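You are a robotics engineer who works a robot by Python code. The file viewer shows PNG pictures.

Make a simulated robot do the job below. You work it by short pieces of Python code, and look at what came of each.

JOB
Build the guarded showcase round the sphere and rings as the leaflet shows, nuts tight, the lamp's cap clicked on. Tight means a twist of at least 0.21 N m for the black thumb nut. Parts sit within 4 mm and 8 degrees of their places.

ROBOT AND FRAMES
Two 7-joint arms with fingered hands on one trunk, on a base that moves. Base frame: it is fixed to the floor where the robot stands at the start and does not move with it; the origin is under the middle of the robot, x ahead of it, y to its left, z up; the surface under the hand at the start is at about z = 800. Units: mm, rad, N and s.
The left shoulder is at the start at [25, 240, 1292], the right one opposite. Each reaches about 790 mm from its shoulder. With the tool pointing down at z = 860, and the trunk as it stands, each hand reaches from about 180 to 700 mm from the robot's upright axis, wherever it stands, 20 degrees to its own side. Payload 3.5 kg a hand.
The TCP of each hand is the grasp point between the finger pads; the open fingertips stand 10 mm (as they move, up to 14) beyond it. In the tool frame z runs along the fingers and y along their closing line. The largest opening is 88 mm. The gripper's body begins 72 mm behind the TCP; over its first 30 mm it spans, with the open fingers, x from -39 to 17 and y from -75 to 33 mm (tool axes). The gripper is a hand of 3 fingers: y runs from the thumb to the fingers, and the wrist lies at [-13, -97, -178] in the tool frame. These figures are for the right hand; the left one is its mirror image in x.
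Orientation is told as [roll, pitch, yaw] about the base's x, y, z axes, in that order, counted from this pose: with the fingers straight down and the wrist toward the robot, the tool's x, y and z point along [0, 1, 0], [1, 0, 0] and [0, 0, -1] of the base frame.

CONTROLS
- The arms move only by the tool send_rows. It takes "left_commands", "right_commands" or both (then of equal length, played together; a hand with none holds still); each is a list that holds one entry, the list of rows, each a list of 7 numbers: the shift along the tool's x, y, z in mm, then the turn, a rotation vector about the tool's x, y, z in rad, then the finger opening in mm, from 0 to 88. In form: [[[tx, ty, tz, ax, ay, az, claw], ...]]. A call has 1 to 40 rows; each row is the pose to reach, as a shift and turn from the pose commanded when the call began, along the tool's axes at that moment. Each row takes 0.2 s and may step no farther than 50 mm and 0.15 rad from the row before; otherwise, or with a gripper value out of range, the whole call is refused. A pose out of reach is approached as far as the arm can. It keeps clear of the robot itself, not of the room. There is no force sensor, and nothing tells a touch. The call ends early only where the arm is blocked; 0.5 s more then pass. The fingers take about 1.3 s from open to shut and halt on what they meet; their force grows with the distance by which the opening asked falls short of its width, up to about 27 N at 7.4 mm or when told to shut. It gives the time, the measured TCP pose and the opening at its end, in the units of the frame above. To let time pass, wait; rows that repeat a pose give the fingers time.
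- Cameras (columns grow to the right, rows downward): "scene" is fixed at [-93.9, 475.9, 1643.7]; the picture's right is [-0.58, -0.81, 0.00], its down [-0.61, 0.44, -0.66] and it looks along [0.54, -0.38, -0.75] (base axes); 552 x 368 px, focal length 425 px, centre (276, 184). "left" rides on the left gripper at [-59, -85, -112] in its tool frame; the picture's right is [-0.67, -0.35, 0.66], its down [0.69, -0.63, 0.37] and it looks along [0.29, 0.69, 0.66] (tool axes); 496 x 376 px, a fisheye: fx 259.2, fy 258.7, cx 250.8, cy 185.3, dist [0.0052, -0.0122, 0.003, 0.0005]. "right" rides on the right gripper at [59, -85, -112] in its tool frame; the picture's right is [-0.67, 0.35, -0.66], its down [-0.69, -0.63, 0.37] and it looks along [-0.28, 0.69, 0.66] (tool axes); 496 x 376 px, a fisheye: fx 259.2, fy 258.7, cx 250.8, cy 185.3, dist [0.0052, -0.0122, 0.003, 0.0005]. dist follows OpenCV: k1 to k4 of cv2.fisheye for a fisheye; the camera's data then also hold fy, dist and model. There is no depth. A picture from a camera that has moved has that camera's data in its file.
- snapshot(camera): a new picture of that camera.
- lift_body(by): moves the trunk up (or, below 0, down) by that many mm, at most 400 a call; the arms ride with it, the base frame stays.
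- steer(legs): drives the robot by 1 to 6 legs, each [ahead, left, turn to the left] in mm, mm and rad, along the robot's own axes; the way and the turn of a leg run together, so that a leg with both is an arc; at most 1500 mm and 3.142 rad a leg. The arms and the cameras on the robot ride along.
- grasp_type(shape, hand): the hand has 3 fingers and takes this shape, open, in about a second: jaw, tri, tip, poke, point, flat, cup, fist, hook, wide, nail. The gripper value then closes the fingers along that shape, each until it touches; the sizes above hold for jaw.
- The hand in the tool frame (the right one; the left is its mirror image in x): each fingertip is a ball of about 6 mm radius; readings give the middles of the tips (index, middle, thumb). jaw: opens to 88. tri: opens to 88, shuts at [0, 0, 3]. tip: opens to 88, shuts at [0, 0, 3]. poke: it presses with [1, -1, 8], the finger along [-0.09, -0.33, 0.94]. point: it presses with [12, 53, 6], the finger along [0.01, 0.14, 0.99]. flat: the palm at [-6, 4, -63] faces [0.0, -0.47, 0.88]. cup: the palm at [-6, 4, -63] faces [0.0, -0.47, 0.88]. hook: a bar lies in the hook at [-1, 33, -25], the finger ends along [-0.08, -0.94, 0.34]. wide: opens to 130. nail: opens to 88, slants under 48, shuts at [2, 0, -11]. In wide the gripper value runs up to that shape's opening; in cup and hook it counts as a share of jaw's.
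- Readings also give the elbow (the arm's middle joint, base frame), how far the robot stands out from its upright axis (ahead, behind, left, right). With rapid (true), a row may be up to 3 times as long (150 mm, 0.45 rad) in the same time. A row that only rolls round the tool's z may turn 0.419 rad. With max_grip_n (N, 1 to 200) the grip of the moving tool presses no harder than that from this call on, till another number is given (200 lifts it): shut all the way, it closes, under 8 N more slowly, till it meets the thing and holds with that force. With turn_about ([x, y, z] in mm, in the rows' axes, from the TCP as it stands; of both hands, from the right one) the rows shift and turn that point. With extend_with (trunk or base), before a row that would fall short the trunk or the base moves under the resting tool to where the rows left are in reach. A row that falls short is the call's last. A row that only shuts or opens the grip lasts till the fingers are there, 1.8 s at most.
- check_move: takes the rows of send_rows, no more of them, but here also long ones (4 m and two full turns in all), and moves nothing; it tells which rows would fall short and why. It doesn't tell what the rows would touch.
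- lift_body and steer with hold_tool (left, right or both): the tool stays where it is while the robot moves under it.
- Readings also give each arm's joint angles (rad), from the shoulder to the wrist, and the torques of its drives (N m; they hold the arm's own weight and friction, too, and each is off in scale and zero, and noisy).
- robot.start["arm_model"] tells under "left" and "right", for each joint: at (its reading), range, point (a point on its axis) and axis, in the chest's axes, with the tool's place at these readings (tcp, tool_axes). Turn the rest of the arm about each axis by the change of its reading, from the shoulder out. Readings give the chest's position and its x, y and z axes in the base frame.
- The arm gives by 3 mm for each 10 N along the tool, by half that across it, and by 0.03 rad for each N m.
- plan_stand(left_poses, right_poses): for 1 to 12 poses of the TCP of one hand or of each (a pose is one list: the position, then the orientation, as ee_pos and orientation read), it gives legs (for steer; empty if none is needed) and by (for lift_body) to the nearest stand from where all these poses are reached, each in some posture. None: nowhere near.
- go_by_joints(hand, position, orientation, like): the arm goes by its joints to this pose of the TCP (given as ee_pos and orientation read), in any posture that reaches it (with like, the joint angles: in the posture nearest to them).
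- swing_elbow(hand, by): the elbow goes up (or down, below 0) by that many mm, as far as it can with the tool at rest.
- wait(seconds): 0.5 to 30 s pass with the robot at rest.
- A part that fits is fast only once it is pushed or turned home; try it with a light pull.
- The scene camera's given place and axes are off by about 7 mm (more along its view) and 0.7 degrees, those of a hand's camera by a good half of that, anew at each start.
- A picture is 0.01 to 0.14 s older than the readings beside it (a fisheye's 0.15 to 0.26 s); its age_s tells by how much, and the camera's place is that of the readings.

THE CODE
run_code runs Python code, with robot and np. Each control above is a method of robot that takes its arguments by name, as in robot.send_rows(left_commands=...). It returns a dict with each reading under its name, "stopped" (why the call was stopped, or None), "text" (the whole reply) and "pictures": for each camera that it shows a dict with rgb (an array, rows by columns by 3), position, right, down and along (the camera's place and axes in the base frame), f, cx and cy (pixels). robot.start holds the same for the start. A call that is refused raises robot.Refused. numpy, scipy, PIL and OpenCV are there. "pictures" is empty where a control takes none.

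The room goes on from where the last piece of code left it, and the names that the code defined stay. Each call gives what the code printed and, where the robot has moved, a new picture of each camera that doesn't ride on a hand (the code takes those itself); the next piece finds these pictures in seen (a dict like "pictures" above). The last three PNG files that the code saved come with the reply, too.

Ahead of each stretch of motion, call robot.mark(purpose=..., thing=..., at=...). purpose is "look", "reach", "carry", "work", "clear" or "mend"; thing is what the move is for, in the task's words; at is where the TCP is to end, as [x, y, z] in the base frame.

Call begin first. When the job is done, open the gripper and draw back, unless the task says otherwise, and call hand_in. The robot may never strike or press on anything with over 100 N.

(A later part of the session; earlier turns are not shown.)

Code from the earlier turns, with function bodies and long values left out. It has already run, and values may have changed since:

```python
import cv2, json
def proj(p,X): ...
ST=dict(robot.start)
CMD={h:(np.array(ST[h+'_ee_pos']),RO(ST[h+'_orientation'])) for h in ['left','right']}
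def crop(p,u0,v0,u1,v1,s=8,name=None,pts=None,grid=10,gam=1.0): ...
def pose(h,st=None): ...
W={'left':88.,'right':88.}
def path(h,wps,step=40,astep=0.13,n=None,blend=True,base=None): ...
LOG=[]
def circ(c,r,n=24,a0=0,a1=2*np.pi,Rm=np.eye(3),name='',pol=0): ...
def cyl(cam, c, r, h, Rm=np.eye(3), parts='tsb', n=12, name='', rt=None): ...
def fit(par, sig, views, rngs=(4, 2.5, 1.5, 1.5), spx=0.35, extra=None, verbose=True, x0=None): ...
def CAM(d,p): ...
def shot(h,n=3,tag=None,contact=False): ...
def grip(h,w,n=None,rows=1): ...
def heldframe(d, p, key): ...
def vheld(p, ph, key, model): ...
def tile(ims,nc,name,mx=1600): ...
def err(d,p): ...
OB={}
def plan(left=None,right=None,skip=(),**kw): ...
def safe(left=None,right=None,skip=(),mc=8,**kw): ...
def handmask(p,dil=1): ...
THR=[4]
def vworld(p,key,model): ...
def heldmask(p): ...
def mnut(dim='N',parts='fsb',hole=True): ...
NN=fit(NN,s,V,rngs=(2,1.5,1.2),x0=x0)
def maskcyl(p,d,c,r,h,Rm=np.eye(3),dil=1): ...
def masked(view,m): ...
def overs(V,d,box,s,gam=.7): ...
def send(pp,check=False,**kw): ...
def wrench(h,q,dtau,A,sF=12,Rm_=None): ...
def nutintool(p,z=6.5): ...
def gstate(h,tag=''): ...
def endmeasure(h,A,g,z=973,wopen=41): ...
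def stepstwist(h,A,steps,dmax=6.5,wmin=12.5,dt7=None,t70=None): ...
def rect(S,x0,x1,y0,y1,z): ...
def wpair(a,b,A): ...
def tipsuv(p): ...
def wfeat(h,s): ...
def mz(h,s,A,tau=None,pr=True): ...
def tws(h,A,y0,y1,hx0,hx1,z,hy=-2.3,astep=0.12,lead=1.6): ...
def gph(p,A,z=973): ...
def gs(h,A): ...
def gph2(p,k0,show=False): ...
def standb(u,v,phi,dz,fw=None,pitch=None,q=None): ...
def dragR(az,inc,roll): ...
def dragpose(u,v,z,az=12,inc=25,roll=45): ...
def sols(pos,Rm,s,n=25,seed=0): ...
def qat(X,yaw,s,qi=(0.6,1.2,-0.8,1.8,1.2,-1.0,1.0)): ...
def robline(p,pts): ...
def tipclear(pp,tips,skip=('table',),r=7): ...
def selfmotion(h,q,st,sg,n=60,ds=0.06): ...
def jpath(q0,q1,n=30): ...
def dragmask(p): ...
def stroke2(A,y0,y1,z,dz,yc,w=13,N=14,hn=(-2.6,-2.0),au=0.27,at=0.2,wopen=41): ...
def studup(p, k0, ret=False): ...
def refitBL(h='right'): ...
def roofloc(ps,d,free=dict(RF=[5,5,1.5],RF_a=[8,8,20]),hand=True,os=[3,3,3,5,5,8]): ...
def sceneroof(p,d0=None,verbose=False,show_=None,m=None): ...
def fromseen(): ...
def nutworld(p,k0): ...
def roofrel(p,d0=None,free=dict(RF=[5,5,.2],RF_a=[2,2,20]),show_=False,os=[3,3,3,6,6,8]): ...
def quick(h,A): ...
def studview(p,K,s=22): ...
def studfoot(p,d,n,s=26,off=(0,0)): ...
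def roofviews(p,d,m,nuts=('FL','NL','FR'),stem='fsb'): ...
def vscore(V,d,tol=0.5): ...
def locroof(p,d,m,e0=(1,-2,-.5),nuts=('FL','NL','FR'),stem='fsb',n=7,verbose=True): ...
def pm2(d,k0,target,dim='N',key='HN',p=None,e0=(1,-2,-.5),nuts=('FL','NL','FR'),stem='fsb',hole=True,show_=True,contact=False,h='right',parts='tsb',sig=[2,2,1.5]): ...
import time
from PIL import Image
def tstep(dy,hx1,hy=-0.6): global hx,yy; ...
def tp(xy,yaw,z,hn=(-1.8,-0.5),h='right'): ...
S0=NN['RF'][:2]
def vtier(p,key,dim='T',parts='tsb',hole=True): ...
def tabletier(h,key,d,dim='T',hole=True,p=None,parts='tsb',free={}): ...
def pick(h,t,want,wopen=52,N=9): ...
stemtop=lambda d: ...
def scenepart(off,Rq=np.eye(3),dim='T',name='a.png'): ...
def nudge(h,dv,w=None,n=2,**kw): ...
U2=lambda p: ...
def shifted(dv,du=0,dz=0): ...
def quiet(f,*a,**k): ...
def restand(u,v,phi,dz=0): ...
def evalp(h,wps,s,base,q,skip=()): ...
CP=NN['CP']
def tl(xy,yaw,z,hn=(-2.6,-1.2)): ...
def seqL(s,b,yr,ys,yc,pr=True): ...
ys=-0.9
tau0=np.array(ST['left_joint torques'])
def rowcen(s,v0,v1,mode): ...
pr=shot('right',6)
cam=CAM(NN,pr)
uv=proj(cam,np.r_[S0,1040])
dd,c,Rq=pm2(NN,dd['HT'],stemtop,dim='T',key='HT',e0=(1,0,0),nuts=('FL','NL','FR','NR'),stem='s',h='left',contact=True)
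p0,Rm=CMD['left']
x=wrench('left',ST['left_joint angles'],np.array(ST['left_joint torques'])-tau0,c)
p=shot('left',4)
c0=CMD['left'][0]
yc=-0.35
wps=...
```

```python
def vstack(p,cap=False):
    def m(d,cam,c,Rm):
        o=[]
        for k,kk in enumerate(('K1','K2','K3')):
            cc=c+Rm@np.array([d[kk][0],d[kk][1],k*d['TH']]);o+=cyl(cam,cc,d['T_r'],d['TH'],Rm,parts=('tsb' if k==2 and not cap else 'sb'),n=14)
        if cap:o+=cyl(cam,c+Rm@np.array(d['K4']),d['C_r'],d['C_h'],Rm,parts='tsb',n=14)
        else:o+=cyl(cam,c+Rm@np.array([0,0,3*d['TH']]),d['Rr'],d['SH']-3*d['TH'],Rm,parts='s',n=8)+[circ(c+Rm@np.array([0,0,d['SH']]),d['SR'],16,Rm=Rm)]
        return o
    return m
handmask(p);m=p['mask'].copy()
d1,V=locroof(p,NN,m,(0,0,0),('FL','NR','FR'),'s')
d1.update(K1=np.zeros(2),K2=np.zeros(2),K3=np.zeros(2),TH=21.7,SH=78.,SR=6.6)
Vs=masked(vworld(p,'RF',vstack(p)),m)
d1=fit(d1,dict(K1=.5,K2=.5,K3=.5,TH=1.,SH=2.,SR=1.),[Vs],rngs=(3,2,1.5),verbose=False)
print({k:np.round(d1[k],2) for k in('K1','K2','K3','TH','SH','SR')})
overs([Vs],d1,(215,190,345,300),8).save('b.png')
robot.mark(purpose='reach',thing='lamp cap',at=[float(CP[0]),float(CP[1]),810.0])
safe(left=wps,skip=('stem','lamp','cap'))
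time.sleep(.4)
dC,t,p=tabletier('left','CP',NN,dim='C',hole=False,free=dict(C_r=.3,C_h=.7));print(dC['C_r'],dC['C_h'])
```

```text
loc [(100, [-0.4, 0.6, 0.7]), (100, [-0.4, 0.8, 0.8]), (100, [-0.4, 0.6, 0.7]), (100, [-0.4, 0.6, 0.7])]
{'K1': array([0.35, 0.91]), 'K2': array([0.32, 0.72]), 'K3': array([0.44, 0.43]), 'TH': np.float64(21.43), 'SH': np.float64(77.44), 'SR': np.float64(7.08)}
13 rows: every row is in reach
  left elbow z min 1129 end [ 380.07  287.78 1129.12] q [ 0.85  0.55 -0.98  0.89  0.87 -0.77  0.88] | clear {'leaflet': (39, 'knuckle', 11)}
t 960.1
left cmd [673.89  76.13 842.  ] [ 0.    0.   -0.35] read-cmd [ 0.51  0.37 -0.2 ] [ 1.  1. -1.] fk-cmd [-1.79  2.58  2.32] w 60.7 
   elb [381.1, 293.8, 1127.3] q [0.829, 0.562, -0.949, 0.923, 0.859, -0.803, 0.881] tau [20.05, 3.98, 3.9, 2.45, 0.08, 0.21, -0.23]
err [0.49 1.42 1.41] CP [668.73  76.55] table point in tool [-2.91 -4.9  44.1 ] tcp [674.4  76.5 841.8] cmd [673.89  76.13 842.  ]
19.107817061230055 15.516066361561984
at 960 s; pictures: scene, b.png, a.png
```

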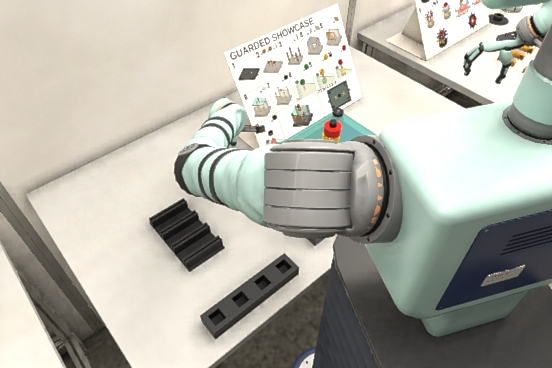

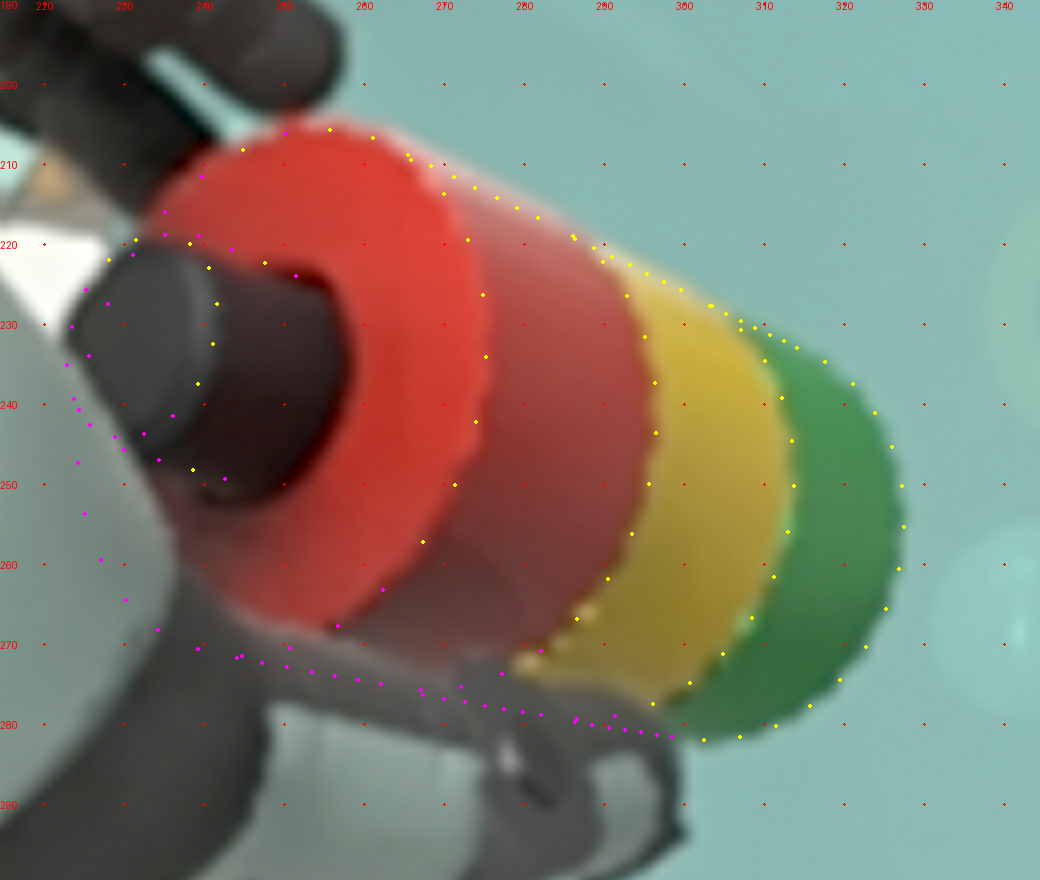

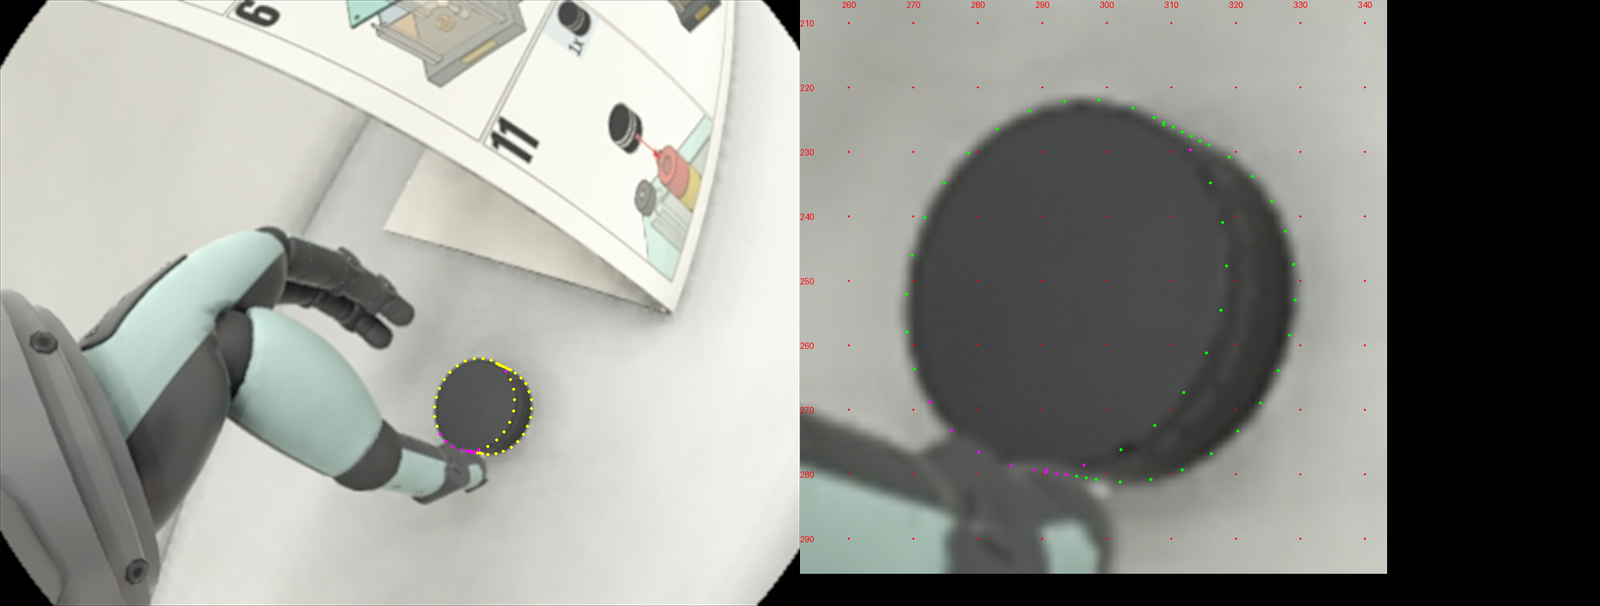

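```python
NN['C_r']=19.3;NN['C_h']=15.5;dC['C_r']=19.3;dC['C_h']=15.5
t2=np.array([t[0]+.2,t[1]+.2,43.3])
p=pick('left',t2,(2.4,-0.8,11.2),wopen=54)
time.sleep(.3)
dC,t,p=tabletier('left','CP',dC,dim='C',hole=False,free=dict(C_r=.15,C_h=.5));print(dC['C_r'],dC['C_h'],ST['left_fingertips'])
```

```text
t 961.3
left cmd [668.47  72.67 809.9 ] [ 0.    0.   -0.35] read-cmd [0.13 0.73 0.5 ] [ 1. -3. -1.] fk-cmd [-1.81  0.29  4.29] w 54.0 
   elb [370.1, 272.4, 1111.8] q [0.822, 0.485, -0.965, 0.791, 0.806, -0.695, 0.843] tau [17.6, 3.48, 2.56, 0.98, 0.12, 0.06, -0.23]
err [-1.04  0.37 -0.4 ] CP [669.82  78.15] table point in tool [ 5.6   0.47 10.19] tcp [668.6  73.4 810.4] cmd [668.47  72.67 809.9 ]
19.417060181223775 16.027189049856254 [[-5.0, 31.8, 3.5], [8.8, 33.2, 3.6], [-0.5, -34.2, 3.0]]
at 961 s; pictures: scene, a.png
```

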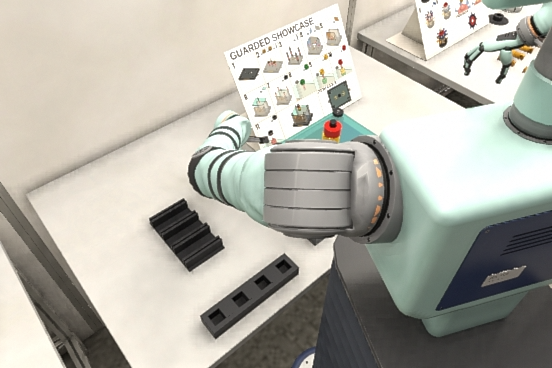

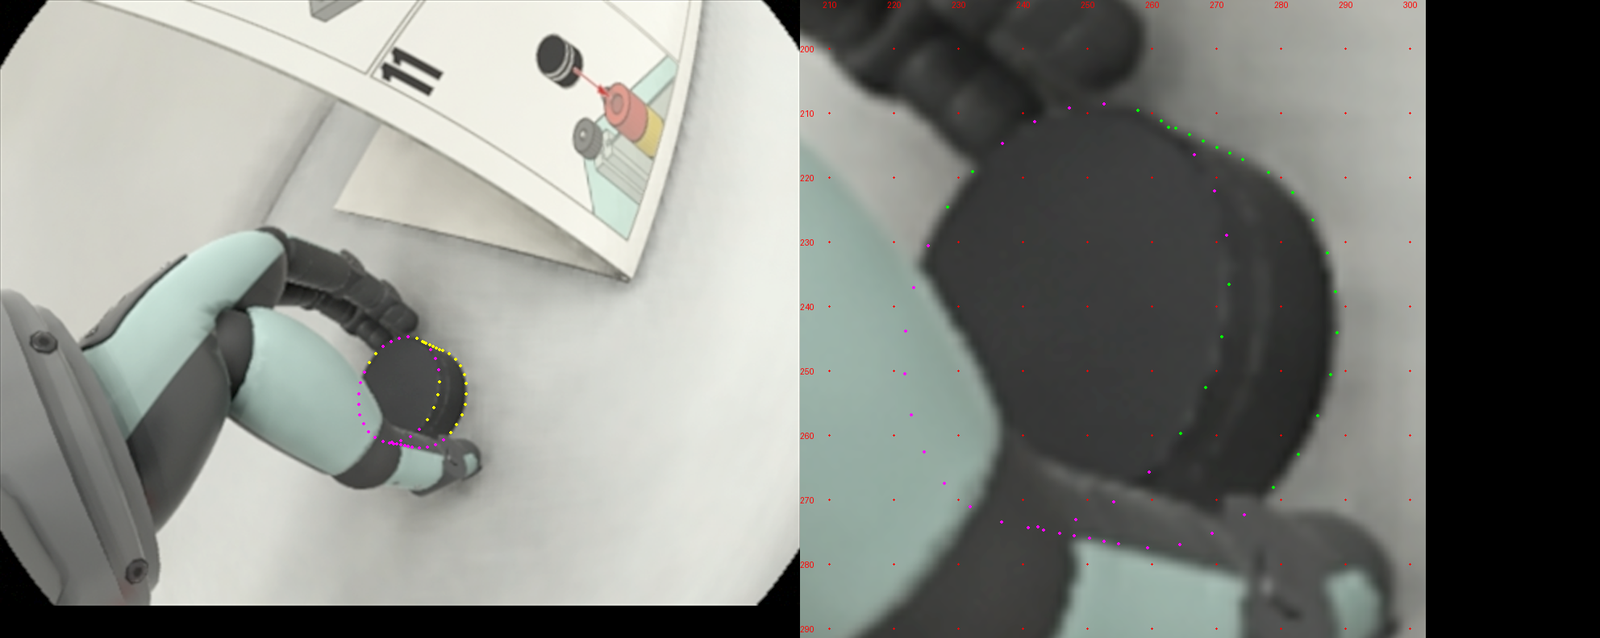

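```python
p0,Rm=CMD['left'];p1=p0+Rm@np.array([2.9,1.0,-0.3])
send({'left':[(p1,Rm,47.),(p1,Rm,47.)]})
grip('left',29,8)
assert ST['left_width']>30
pc=shot('left',4,contact=True)
robot.mark(purpose='carry',thing='lamp cap',at=[float(S0[0]),float(S0[1]),1040.0])
OB.pop('cap',None)
c0=CMD['left'][0];ys=-0.9
wps=[(c0+[-2,0,25],yc,29,20),(c0+[-30,8,120],yc,29),(tl(S0*.4+CP*.6+[0,25],-0.55,1050),-0.55,29),(tl(S0+[25,15],ys,1072),ys,29),(tl(S0,ys,1062),ys,29,20)]
safe(left=wps,skip=('table','stem','lamp'))
time.sleep(.4);print(ST['left_fingertips'])
NN['C_r']=19.4;NN['C_h']=16.0
dd,c,Rq=pm2(NN,(2.6,-0.6,10.4),stemtop,dim='C',key='HC',e0=(0.5,0,0.5),nuts=('FL','NL','FR','NR'),stem='s',h='left',hole=False,sig=[2,2,.7])
crop(pc,200,180,310,300,6,'b.png',grid=0,gam=.6)
```

```text
grip left 33.2 [[-4.9, 21.0, 3.1], [9.3, 23.8, 3.3], [1.0, -23.2, 2.5]]
14 rows: every row is in reach
  left elbow z min 1118 end [ 405.83  311.41 1181.85] q [ 0.98  0.71 -0.97  2.12  1.25 -1.67  1.39] | clear {'roof': (38, 'cam', 2), 'leaflet': (40, 'knuckle', 1), 'postFL': (36, 'cam', 2), 'nutFL': (35, 'cam', 2)}
t 966.8
left cmd [ 418.   -51.3 1062. ] [ 0.   0.  -0.9] read-cmd [ 0.8 -1.  -0.4] [3. 1. 1.] fk-cmd [-2.37 -0.72  2.12] w 31.7 
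   elb [410.1, 310.6, 1191.7] q [1.011, 0.719, -0.997, 2.124, 1.255, -1.658, 1.417] tau [16.52, 2.9, 5.65, 1.14, 0.04, 0.14, -0.24]
[[-4.9, 21.0, 3.1], [9.2, 23.3, 2.3], [-0.5, -24.8, 3.3]]
  loc [(116, [1.7, 0.6, 0.7]), (116, [1.7, 0.6, 0.7]), (116, [1.7, 0.6, 0.7]), (116, [1.7, 0.6, 0.7])]
err [1.67 0.59 0.66] in tool [ 3.02 -0.58  9.86] [-13.  -5.] | bottom - target [2.58 0.7  9.81] tilt [-3. 12.]
at 967 s; pictures: scene, a.png, b.png
```

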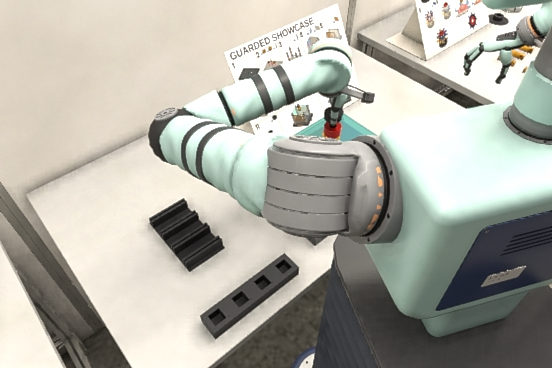

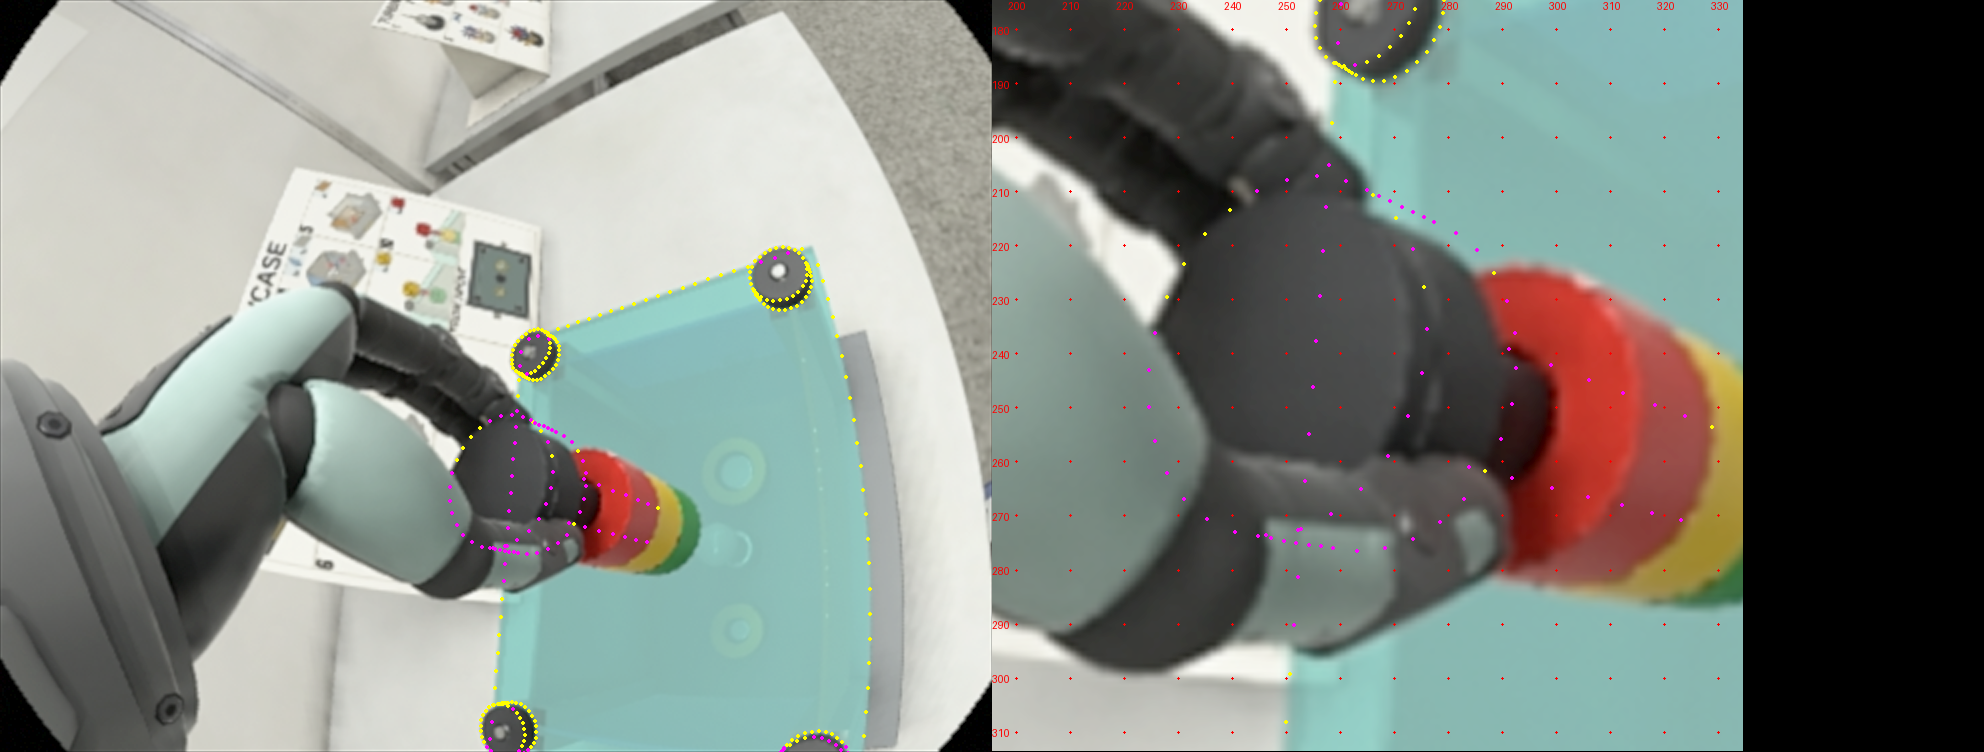

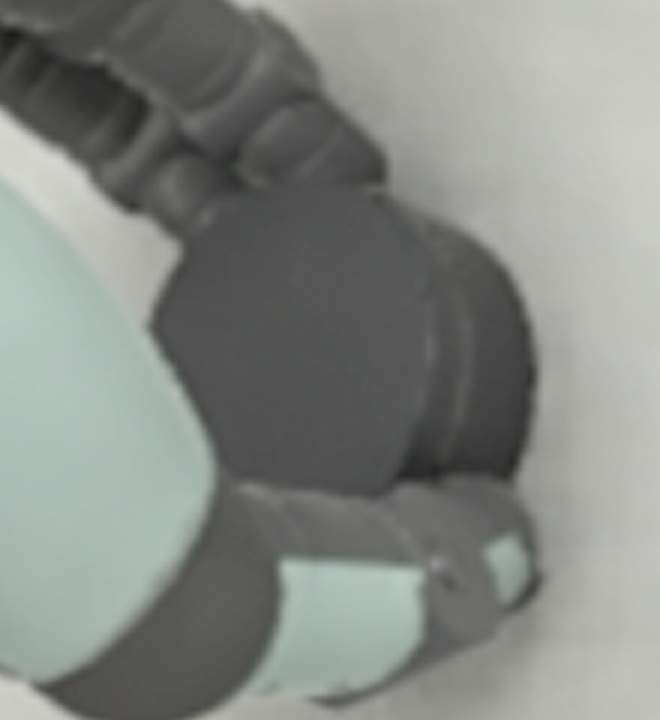

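```python
def capfit(p,z0=10.4,sz=.7,starts=((2.6,-.6),(4.5,-1.5),(5.5,-2.5),(3.5,-2.5),(5.5,0)),name=None,sa=20,extra=None):
    heldmask(p);m=p['mask'].copy();k=np.zeros(m.shape,np.uint8);cv2.fillPoly(k,[np.array([(264,206),(300,206),(300,256),(270,254)],np.int32)],1);m=m&~(k>0)
    k=np.zeros(m.shape,np.uint8);cv2.fillPoly(k,[np.array([(236,195),(265,195),(266,214),(243,214)],np.int32)],1);m=m|(k>0)
    if extra is not None:m=m|extra
    LOG[p['id']]['mask']=np.zeros_like(m);THR[0]=3;out=[]
    for s0 in starts:
        d=dict(NN);d['HC']=np.array([s0[0],s0[1],z0]);d['HC_a']=np.zeros(2);d['o%d'%p['id']]=np.zeros(6)
        Vn=masked(vheld(p,p,'HC',mnut('C','tsb',False)),m)
        d=fit(d,{'HC':[3,3,sz],'HC_a':sa},[Vn],rngs=(3,2,1.5,1.2),verbose=False);out.append((vscore([Vn],d),d))
    out.sort(key=lambda o:-o[0]);THR[0]=4;print([(round(s,1),np.round(d['HC'],1).tolist(),np.round(d['HC_a']).tolist()) for s,d in out])
    return out[0][1],Vn
pp_=dd['_p']
d_a,Va=capfit(pc);d_b,Vb=capfit(pp_)
tile([overs([Va],d_a,(215,195,305,285),9),overs([Vb],d_b,(215,195,305,285),9)],2,'a.png')
```

```text
[(np.float64(14.1), [5.1, 0.2, 9.8], [3.0, -3.0]), (np.float64(13.7), [3.0, -4.0, 10.3], [25.0, 1.0]), (np.float64(13.7), [5.1, 0.2, 9.6], [-0.0, -1.0]), (np.float64(13.6), [5.1, 0.3, 9.7], [-0.0, -0.0]), (np.float64(5.6), [1.2, -0.1, 10.5], [-7.0, 23.0])]
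[(np.float64(16.6), [5.2, -0.8, 10.0], [2.0, -7.0]), (np.float64(16.5), [5.2, -0.8, 10.1], [3.0, -8.0]), (np.float64(16.5), [5.2, -0.7, 10.2], [3.0, -8.0]), (np.float64(9.7), [4.6, -2.1, 10.2], [-31.0, 18.0]), (np.float64(4.2), [3.1, -0.5, 9.9], [-10.0, -3.0])]
at 967 s; pictures: a.png
```

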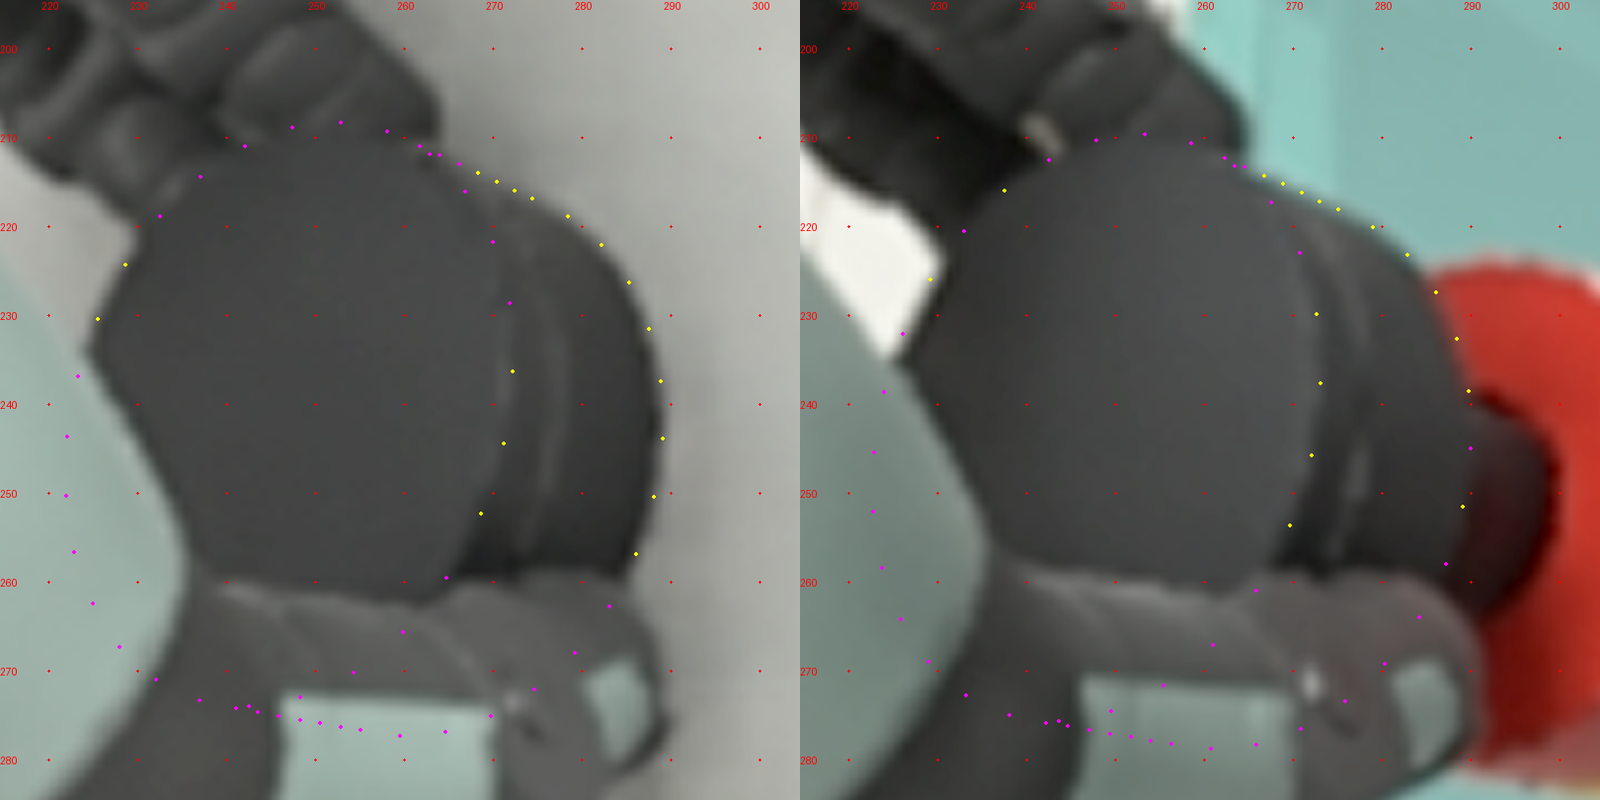

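```python
def capm(k0,contact=False,name='a.png',p=None,e0=(.5,0,.8),sz=.7):
    p=p or shot('left',6,contact=contact)
    d,Vn=capfit(p,z0=k0[2],sz=sz,starts=((k0[0],k0[1]),(k0[0]+1,k0[1]-1),(k0[0]-1,k0[1]),(k0[0],k0[1]+1)))
    c,Rq=heldframe(d,p,'HC');handmask(p);m=p['mask'].copy()|maskcyl(p,d,c,d['C_r'],d['C_h'],Rq)
    d,V=locroof(p,d,m,e0,('FL','NL','FR','NR'),'s',verbose=False)
    c,Rq=heldframe(d,p,'HC');print('err',np.round(err(d,p),2),'in tool',np.round(d['HC'],2),'bottom - stem top',np.round(c-stemtop(d),2),'tilt',np.round(Rq[:2,2]*1000))
    d.update(K1=np.array([.35,.9]),K2=np.array([.3,.7]),K3=np.array([.4,.4]),TH=21.43,SH=77.5,SR=7.)
    Vs=masked(vworld(p,'RF',vstack(p)),m);THR[0]=3;d=fit(d,dict(K1=1.5,K2=1.5,K3=1.5),[Vs],rngs=(2,1.5),verbose=False);THR[0]=4
    print('  tiers',np.round([d['K1'],d['K2'],d['K3']],1).tolist(),'cap bottom - red top',np.round(c-(d['RF']+[d['K3'][0],d['K3'][1],3*d['TH']]),2))
    tile([overs(V+[Vn,Vs],d,(0,0,496,376),2),overs([Vn,Vs],d,(215,190,335,300),6.8)],2,name,mx=1984);d['_p']=p
    return d,c,Rq
nudge('left',(-3.4,-1.2,-6));time.sleep(.4)
dd,c,Rq=capm((5.2,-.8,10.1));tau0=np.array(ST['left_joint torques'])
s=shot('scene',8);crop(s,315,95,350,145,16,'b.png',grid=5)
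```

```text
[(np.float64(17.5), [5.2, -0.4, 10.2], [-3.0, -7.0]), (np.float64(17.5), [5.2, -0.5, 10.1], [-2.0, -7.0]), (np.float64(17.5), [5.2, -0.5, 10.1], [-2.0, -7.0]), (np.float64(17.5), [5.2, -0.5, 10.1], [-2.0, -7.0])]
err [ 0.51 -1.03  0.98] in tool [ 5.19 -0.43 10.15] bottom - stem top [-0.2  -0.9   3.84] tilt [6. 5.]
  tiers [[0.7, 1.2], [0.6, 1.0], [0.5, 0.7]] cap bottom - red top [-0.93 -1.89 17.55]
at 968 s; pictures: scene, a.png, b.png
```

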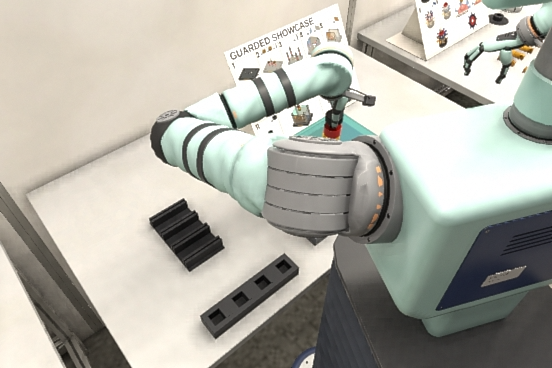

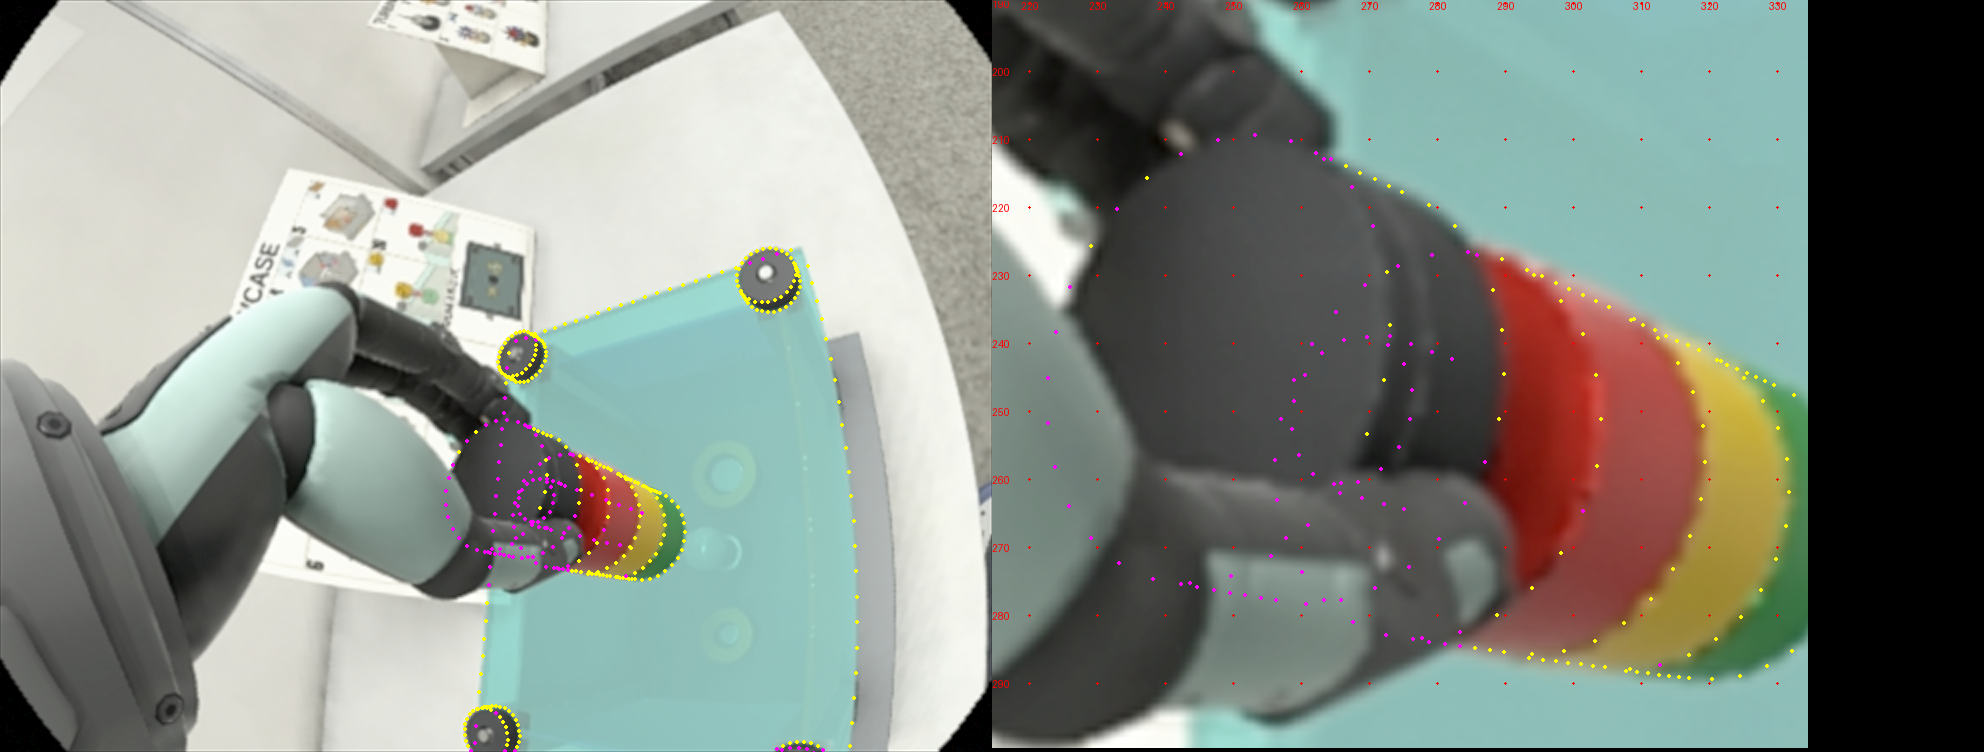

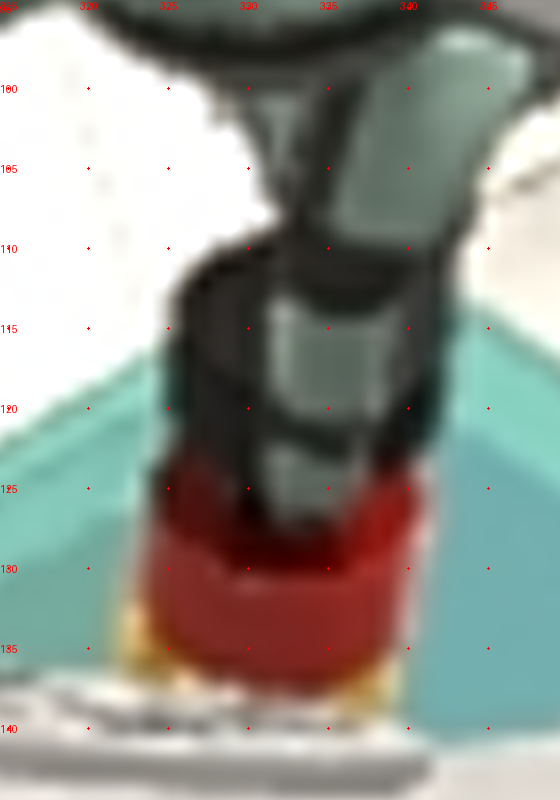

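```python
p0,Rm=CMD['left']
send({'left':[(p0+v,Rm,29.) for v in np.array([[.5,1.2,-1],[.5,1.2,-3],[.5,1.2,-5],[.5,1.2,-7],[.5,1.2,-9]])]});time.sleep(.3)
x=wrench('left',ST['left_joint angles'],np.array(ST['left_joint torques'])-tau0,c)
dd,c,Rq=capm(dd['HC'],contact=True)
print(ST['left_width'],ST['left_fingertips'],pose('left')[0]-CMD['left'][0],CMD['left'][0])
```

```text
hand pushes with [ 0.84 -0.18 -0.96 -0.03  0.01  0.  ] ± [0.56 0.06]
[(np.float64(17.1), [4.7, -0.5, 9.8], [3.0, -20.0]), (np.float64(17.1), [4.7, -0.5, 9.9], [3.0, -20.0]), (np.float64(17.1), [4.7, -0.5, 9.8], [2.0, -20.0]), (np.float64(17.1), [4.7, -0.4, 9.9], [2.0, -20.0])]
err [-0.03 -0.93  2.03] in tool [ 4.72 -0.48  9.83] bottom - stem top [-0.62  0.2  -3.77] tilt [18.  4.]
  tiers [[0.4, 0.7], [0.2, 0.5], [0.6, -0.2]] cap bottom - red top [-1.38  0.14  9.94]
32.6 [[-5.6, 19.9, 2.7], [9.2, 23.3, 2.3], [-0.9, -22.7, 1.6]] [ 0.5 -1.4 -0.3] [ 415.1  -51.3 1047. ]
at 969 s; pictures: scene, a.png
```

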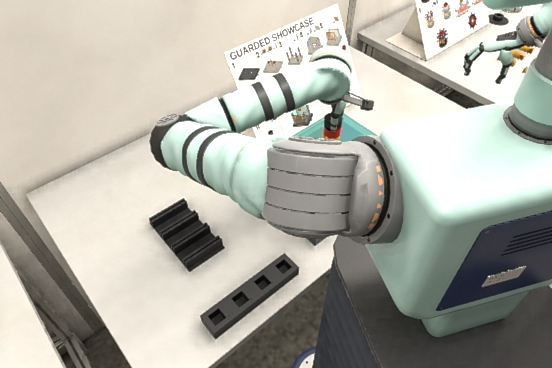

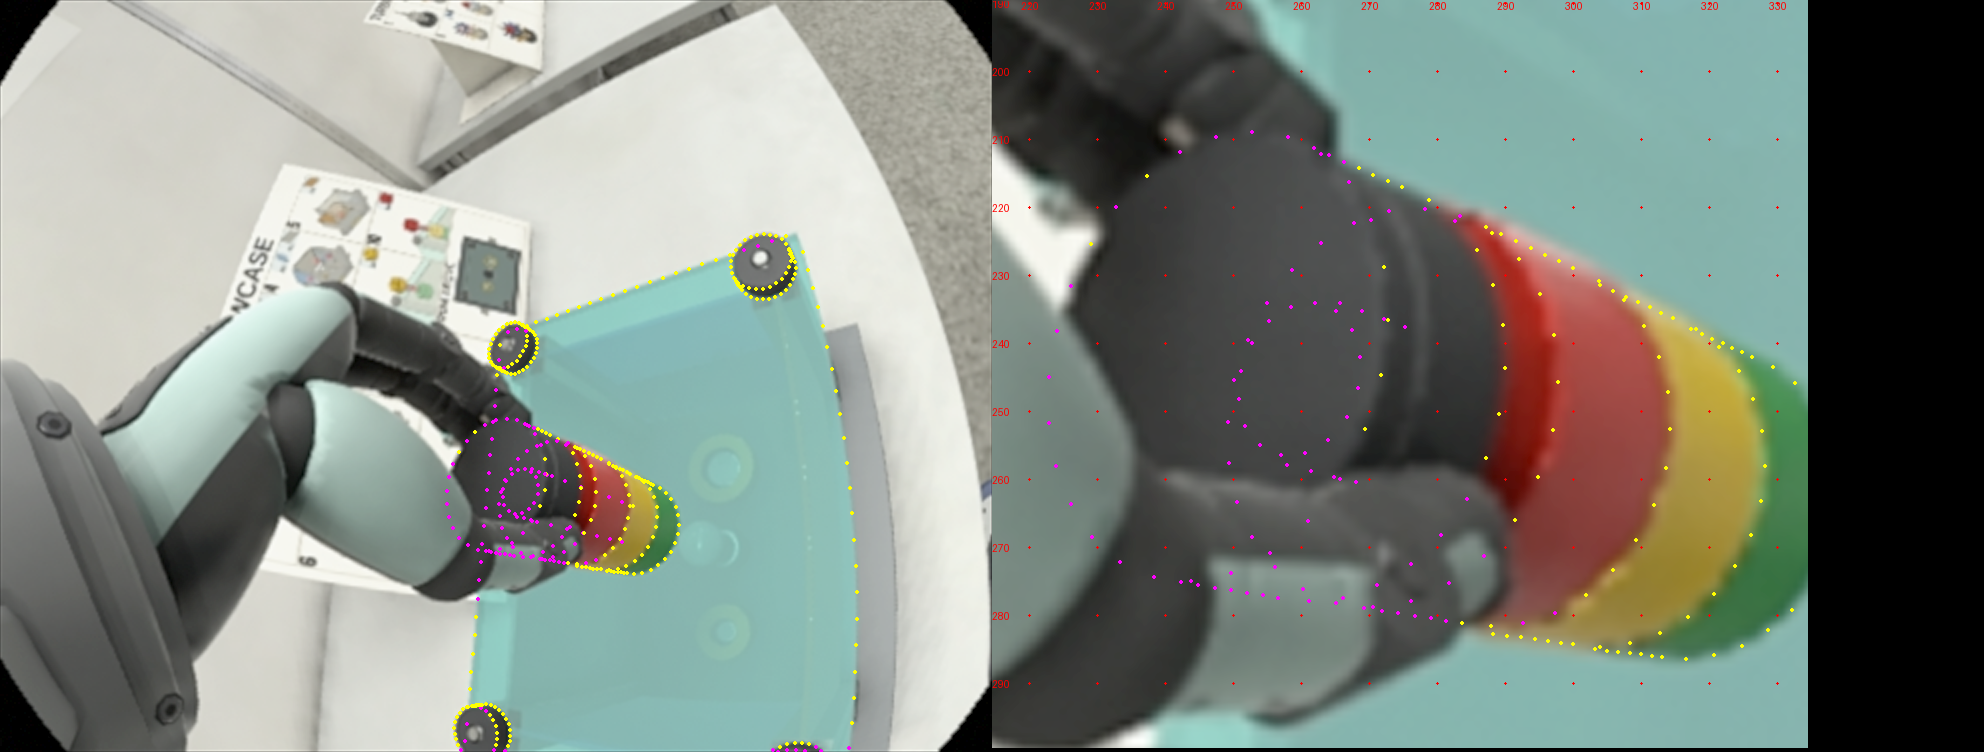

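```python
robot.mark(purpose='work',thing='lamp cap',at=[float(S0[0]),float(S0[1]),1035.0])
for dz in (-4,-3,-2.5,-2):
    nudge('left',(0,0,dz),n=2)
    print(np.round(CMD['left'][0],1),np.round(pose('left')[0]-CMD['left'][0],1),ST['left_width'],end=' ')
    x=wrench('left',ST['left_joint angles'],np.array(ST['left_joint torques'])-tau0,c)
    if x[2]<-8 or np.linalg.norm(x[:2])>5:break
dd,c,Rq=capm(dd['HC'],contact=True,sz=1.5)
print(ST['left_fingertips'])
```

```text
[ 415.1  -51.3 1043. ] [1.5 0.9 0.4] 32.6   hand pushes with [ 0.28  0.54 -2.24 -0.1   0.   -0.06] ± [0.55 0.06]
[ 415.1  -51.3 1040. ] [-1.4 -0.7  2.6] 31.8   hand pushes with [ 1.57 -0.42 -7.85 -0.02  0.01 -0.04] ± [0.55 0.06]
[ 415.1  -51.3 1037.5] [-0.1 -0.2  4.1] 32.5   hand pushes with [  1.44  -0.49 -11.75  -0.08   0.01  -0.04] ± [0.56 0.06]
[(np.float64(12.4), [4.8, -0.6, 8.0], [-2.0, 7.0]), (np.float64(12.1), [4.9, -0.4, 8.2], [-4.0, 9.0]), (np.float64(11.8), [4.3, -1.4, 9.0], [33.0, -30.0]), (np.float64(8.3), [5.0, -0.4, 10.4], [-1.0, 7.0])]
err [-0.81  0.45  5.39] in tool [ 4.8  -0.61  8.  ] bottom - stem top [-1.41  1.66 -8.09] tilt [-7. -2.]
  tiers [[0.5, 1.3], [0.4, 1.1], [0.3, 0.9]] cap bottom - red top [-1.95  0.45  5.62]
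[[-5.2, 20.4, 4.3], [9.2, 23.3, 2.3], [0.1, -22.7, 2.2]]
at 971 s; pictures: scene, a.png
```

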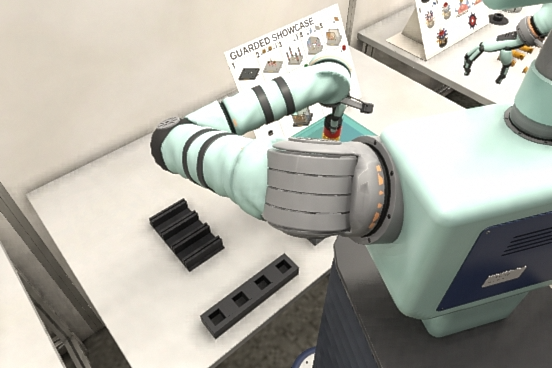

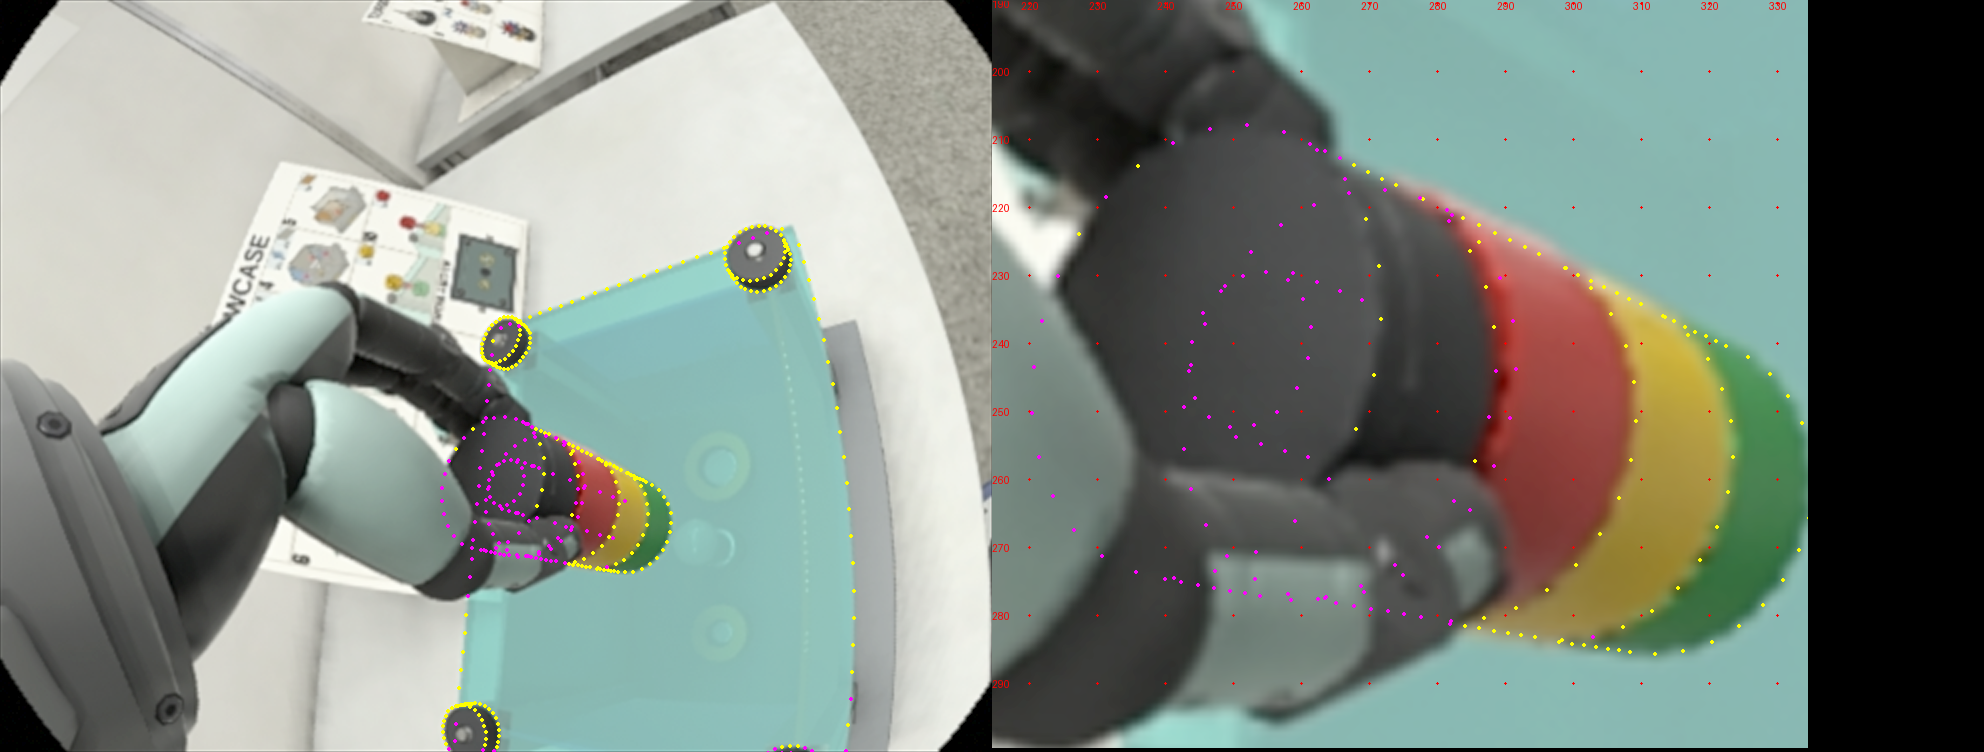

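```python
W['left']=27.
for dz in (-2,-2):
    nudge('left',(-0.3,0,dz),n=2,max_grip_n=11)
    print(np.round(CMD['left'][0],1),np.round(pose('left')[0]-CMD['left'][0],1),ST['left_width'],ST['left_fingertips'],end=' ')
    x=wrench('left',ST['left_joint angles'],np.array(ST['left_joint torques'])-tau0,c)
    if np.linalg.norm(x[:2])>5:break
dd,c,Rq=capm(dd['HC'],contact=True,sz=1.5,e0=(0,0,5))
```

```text
[ 414.8  -51.3 1035.5] [-0.6 -0.2  4.8] 32.1 [[-5.2, 20.1, 3.0], [9.2, 23.3, 2.3], [0.1, -22.7, 2.2]]   hand pushes with [  1.38  -1.22 -15.25  -0.13   0.01  -0.09] ± [0.55 0.06]
[ 414.5  -51.3 1033.5] [-0.7 -0.4  6.6] 32.1 [[-5.2, 20.1, 3.0], [9.5, 22.0, 3.1], [0.1, -22.7, 2.2]]   hand pushes with [  2.26  -2.15 -19.9   -0.14   0.02  -0.06] ± [0.55 0.06]
[(np.float64(16.0), [4.7, -1.3, 6.5], [-4.0, -3.0]), (np.float64(16.0), [4.7, -1.3, 6.6], [-3.0, -3.0]), (np.float64(16.0), [4.8, -1.3, 6.6], [-4.0, -3.0]), (np.float64(15.9), [4.8, -1.2, 6.7], [-4.0, -3.0])]
err [-0.35 -0.32  7.45] in tool [ 4.73 -1.32  6.54] bottom - stem top [-2.04  1.4  -8.58] tilt [-3.  7.]
  tiers [[0.4, 1.2], [0.4, 1.2], [0.3, 0.8]] cap bottom - red top [-2.5   0.3   5.13]
at 972 s; pictures: scene, a.png
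```

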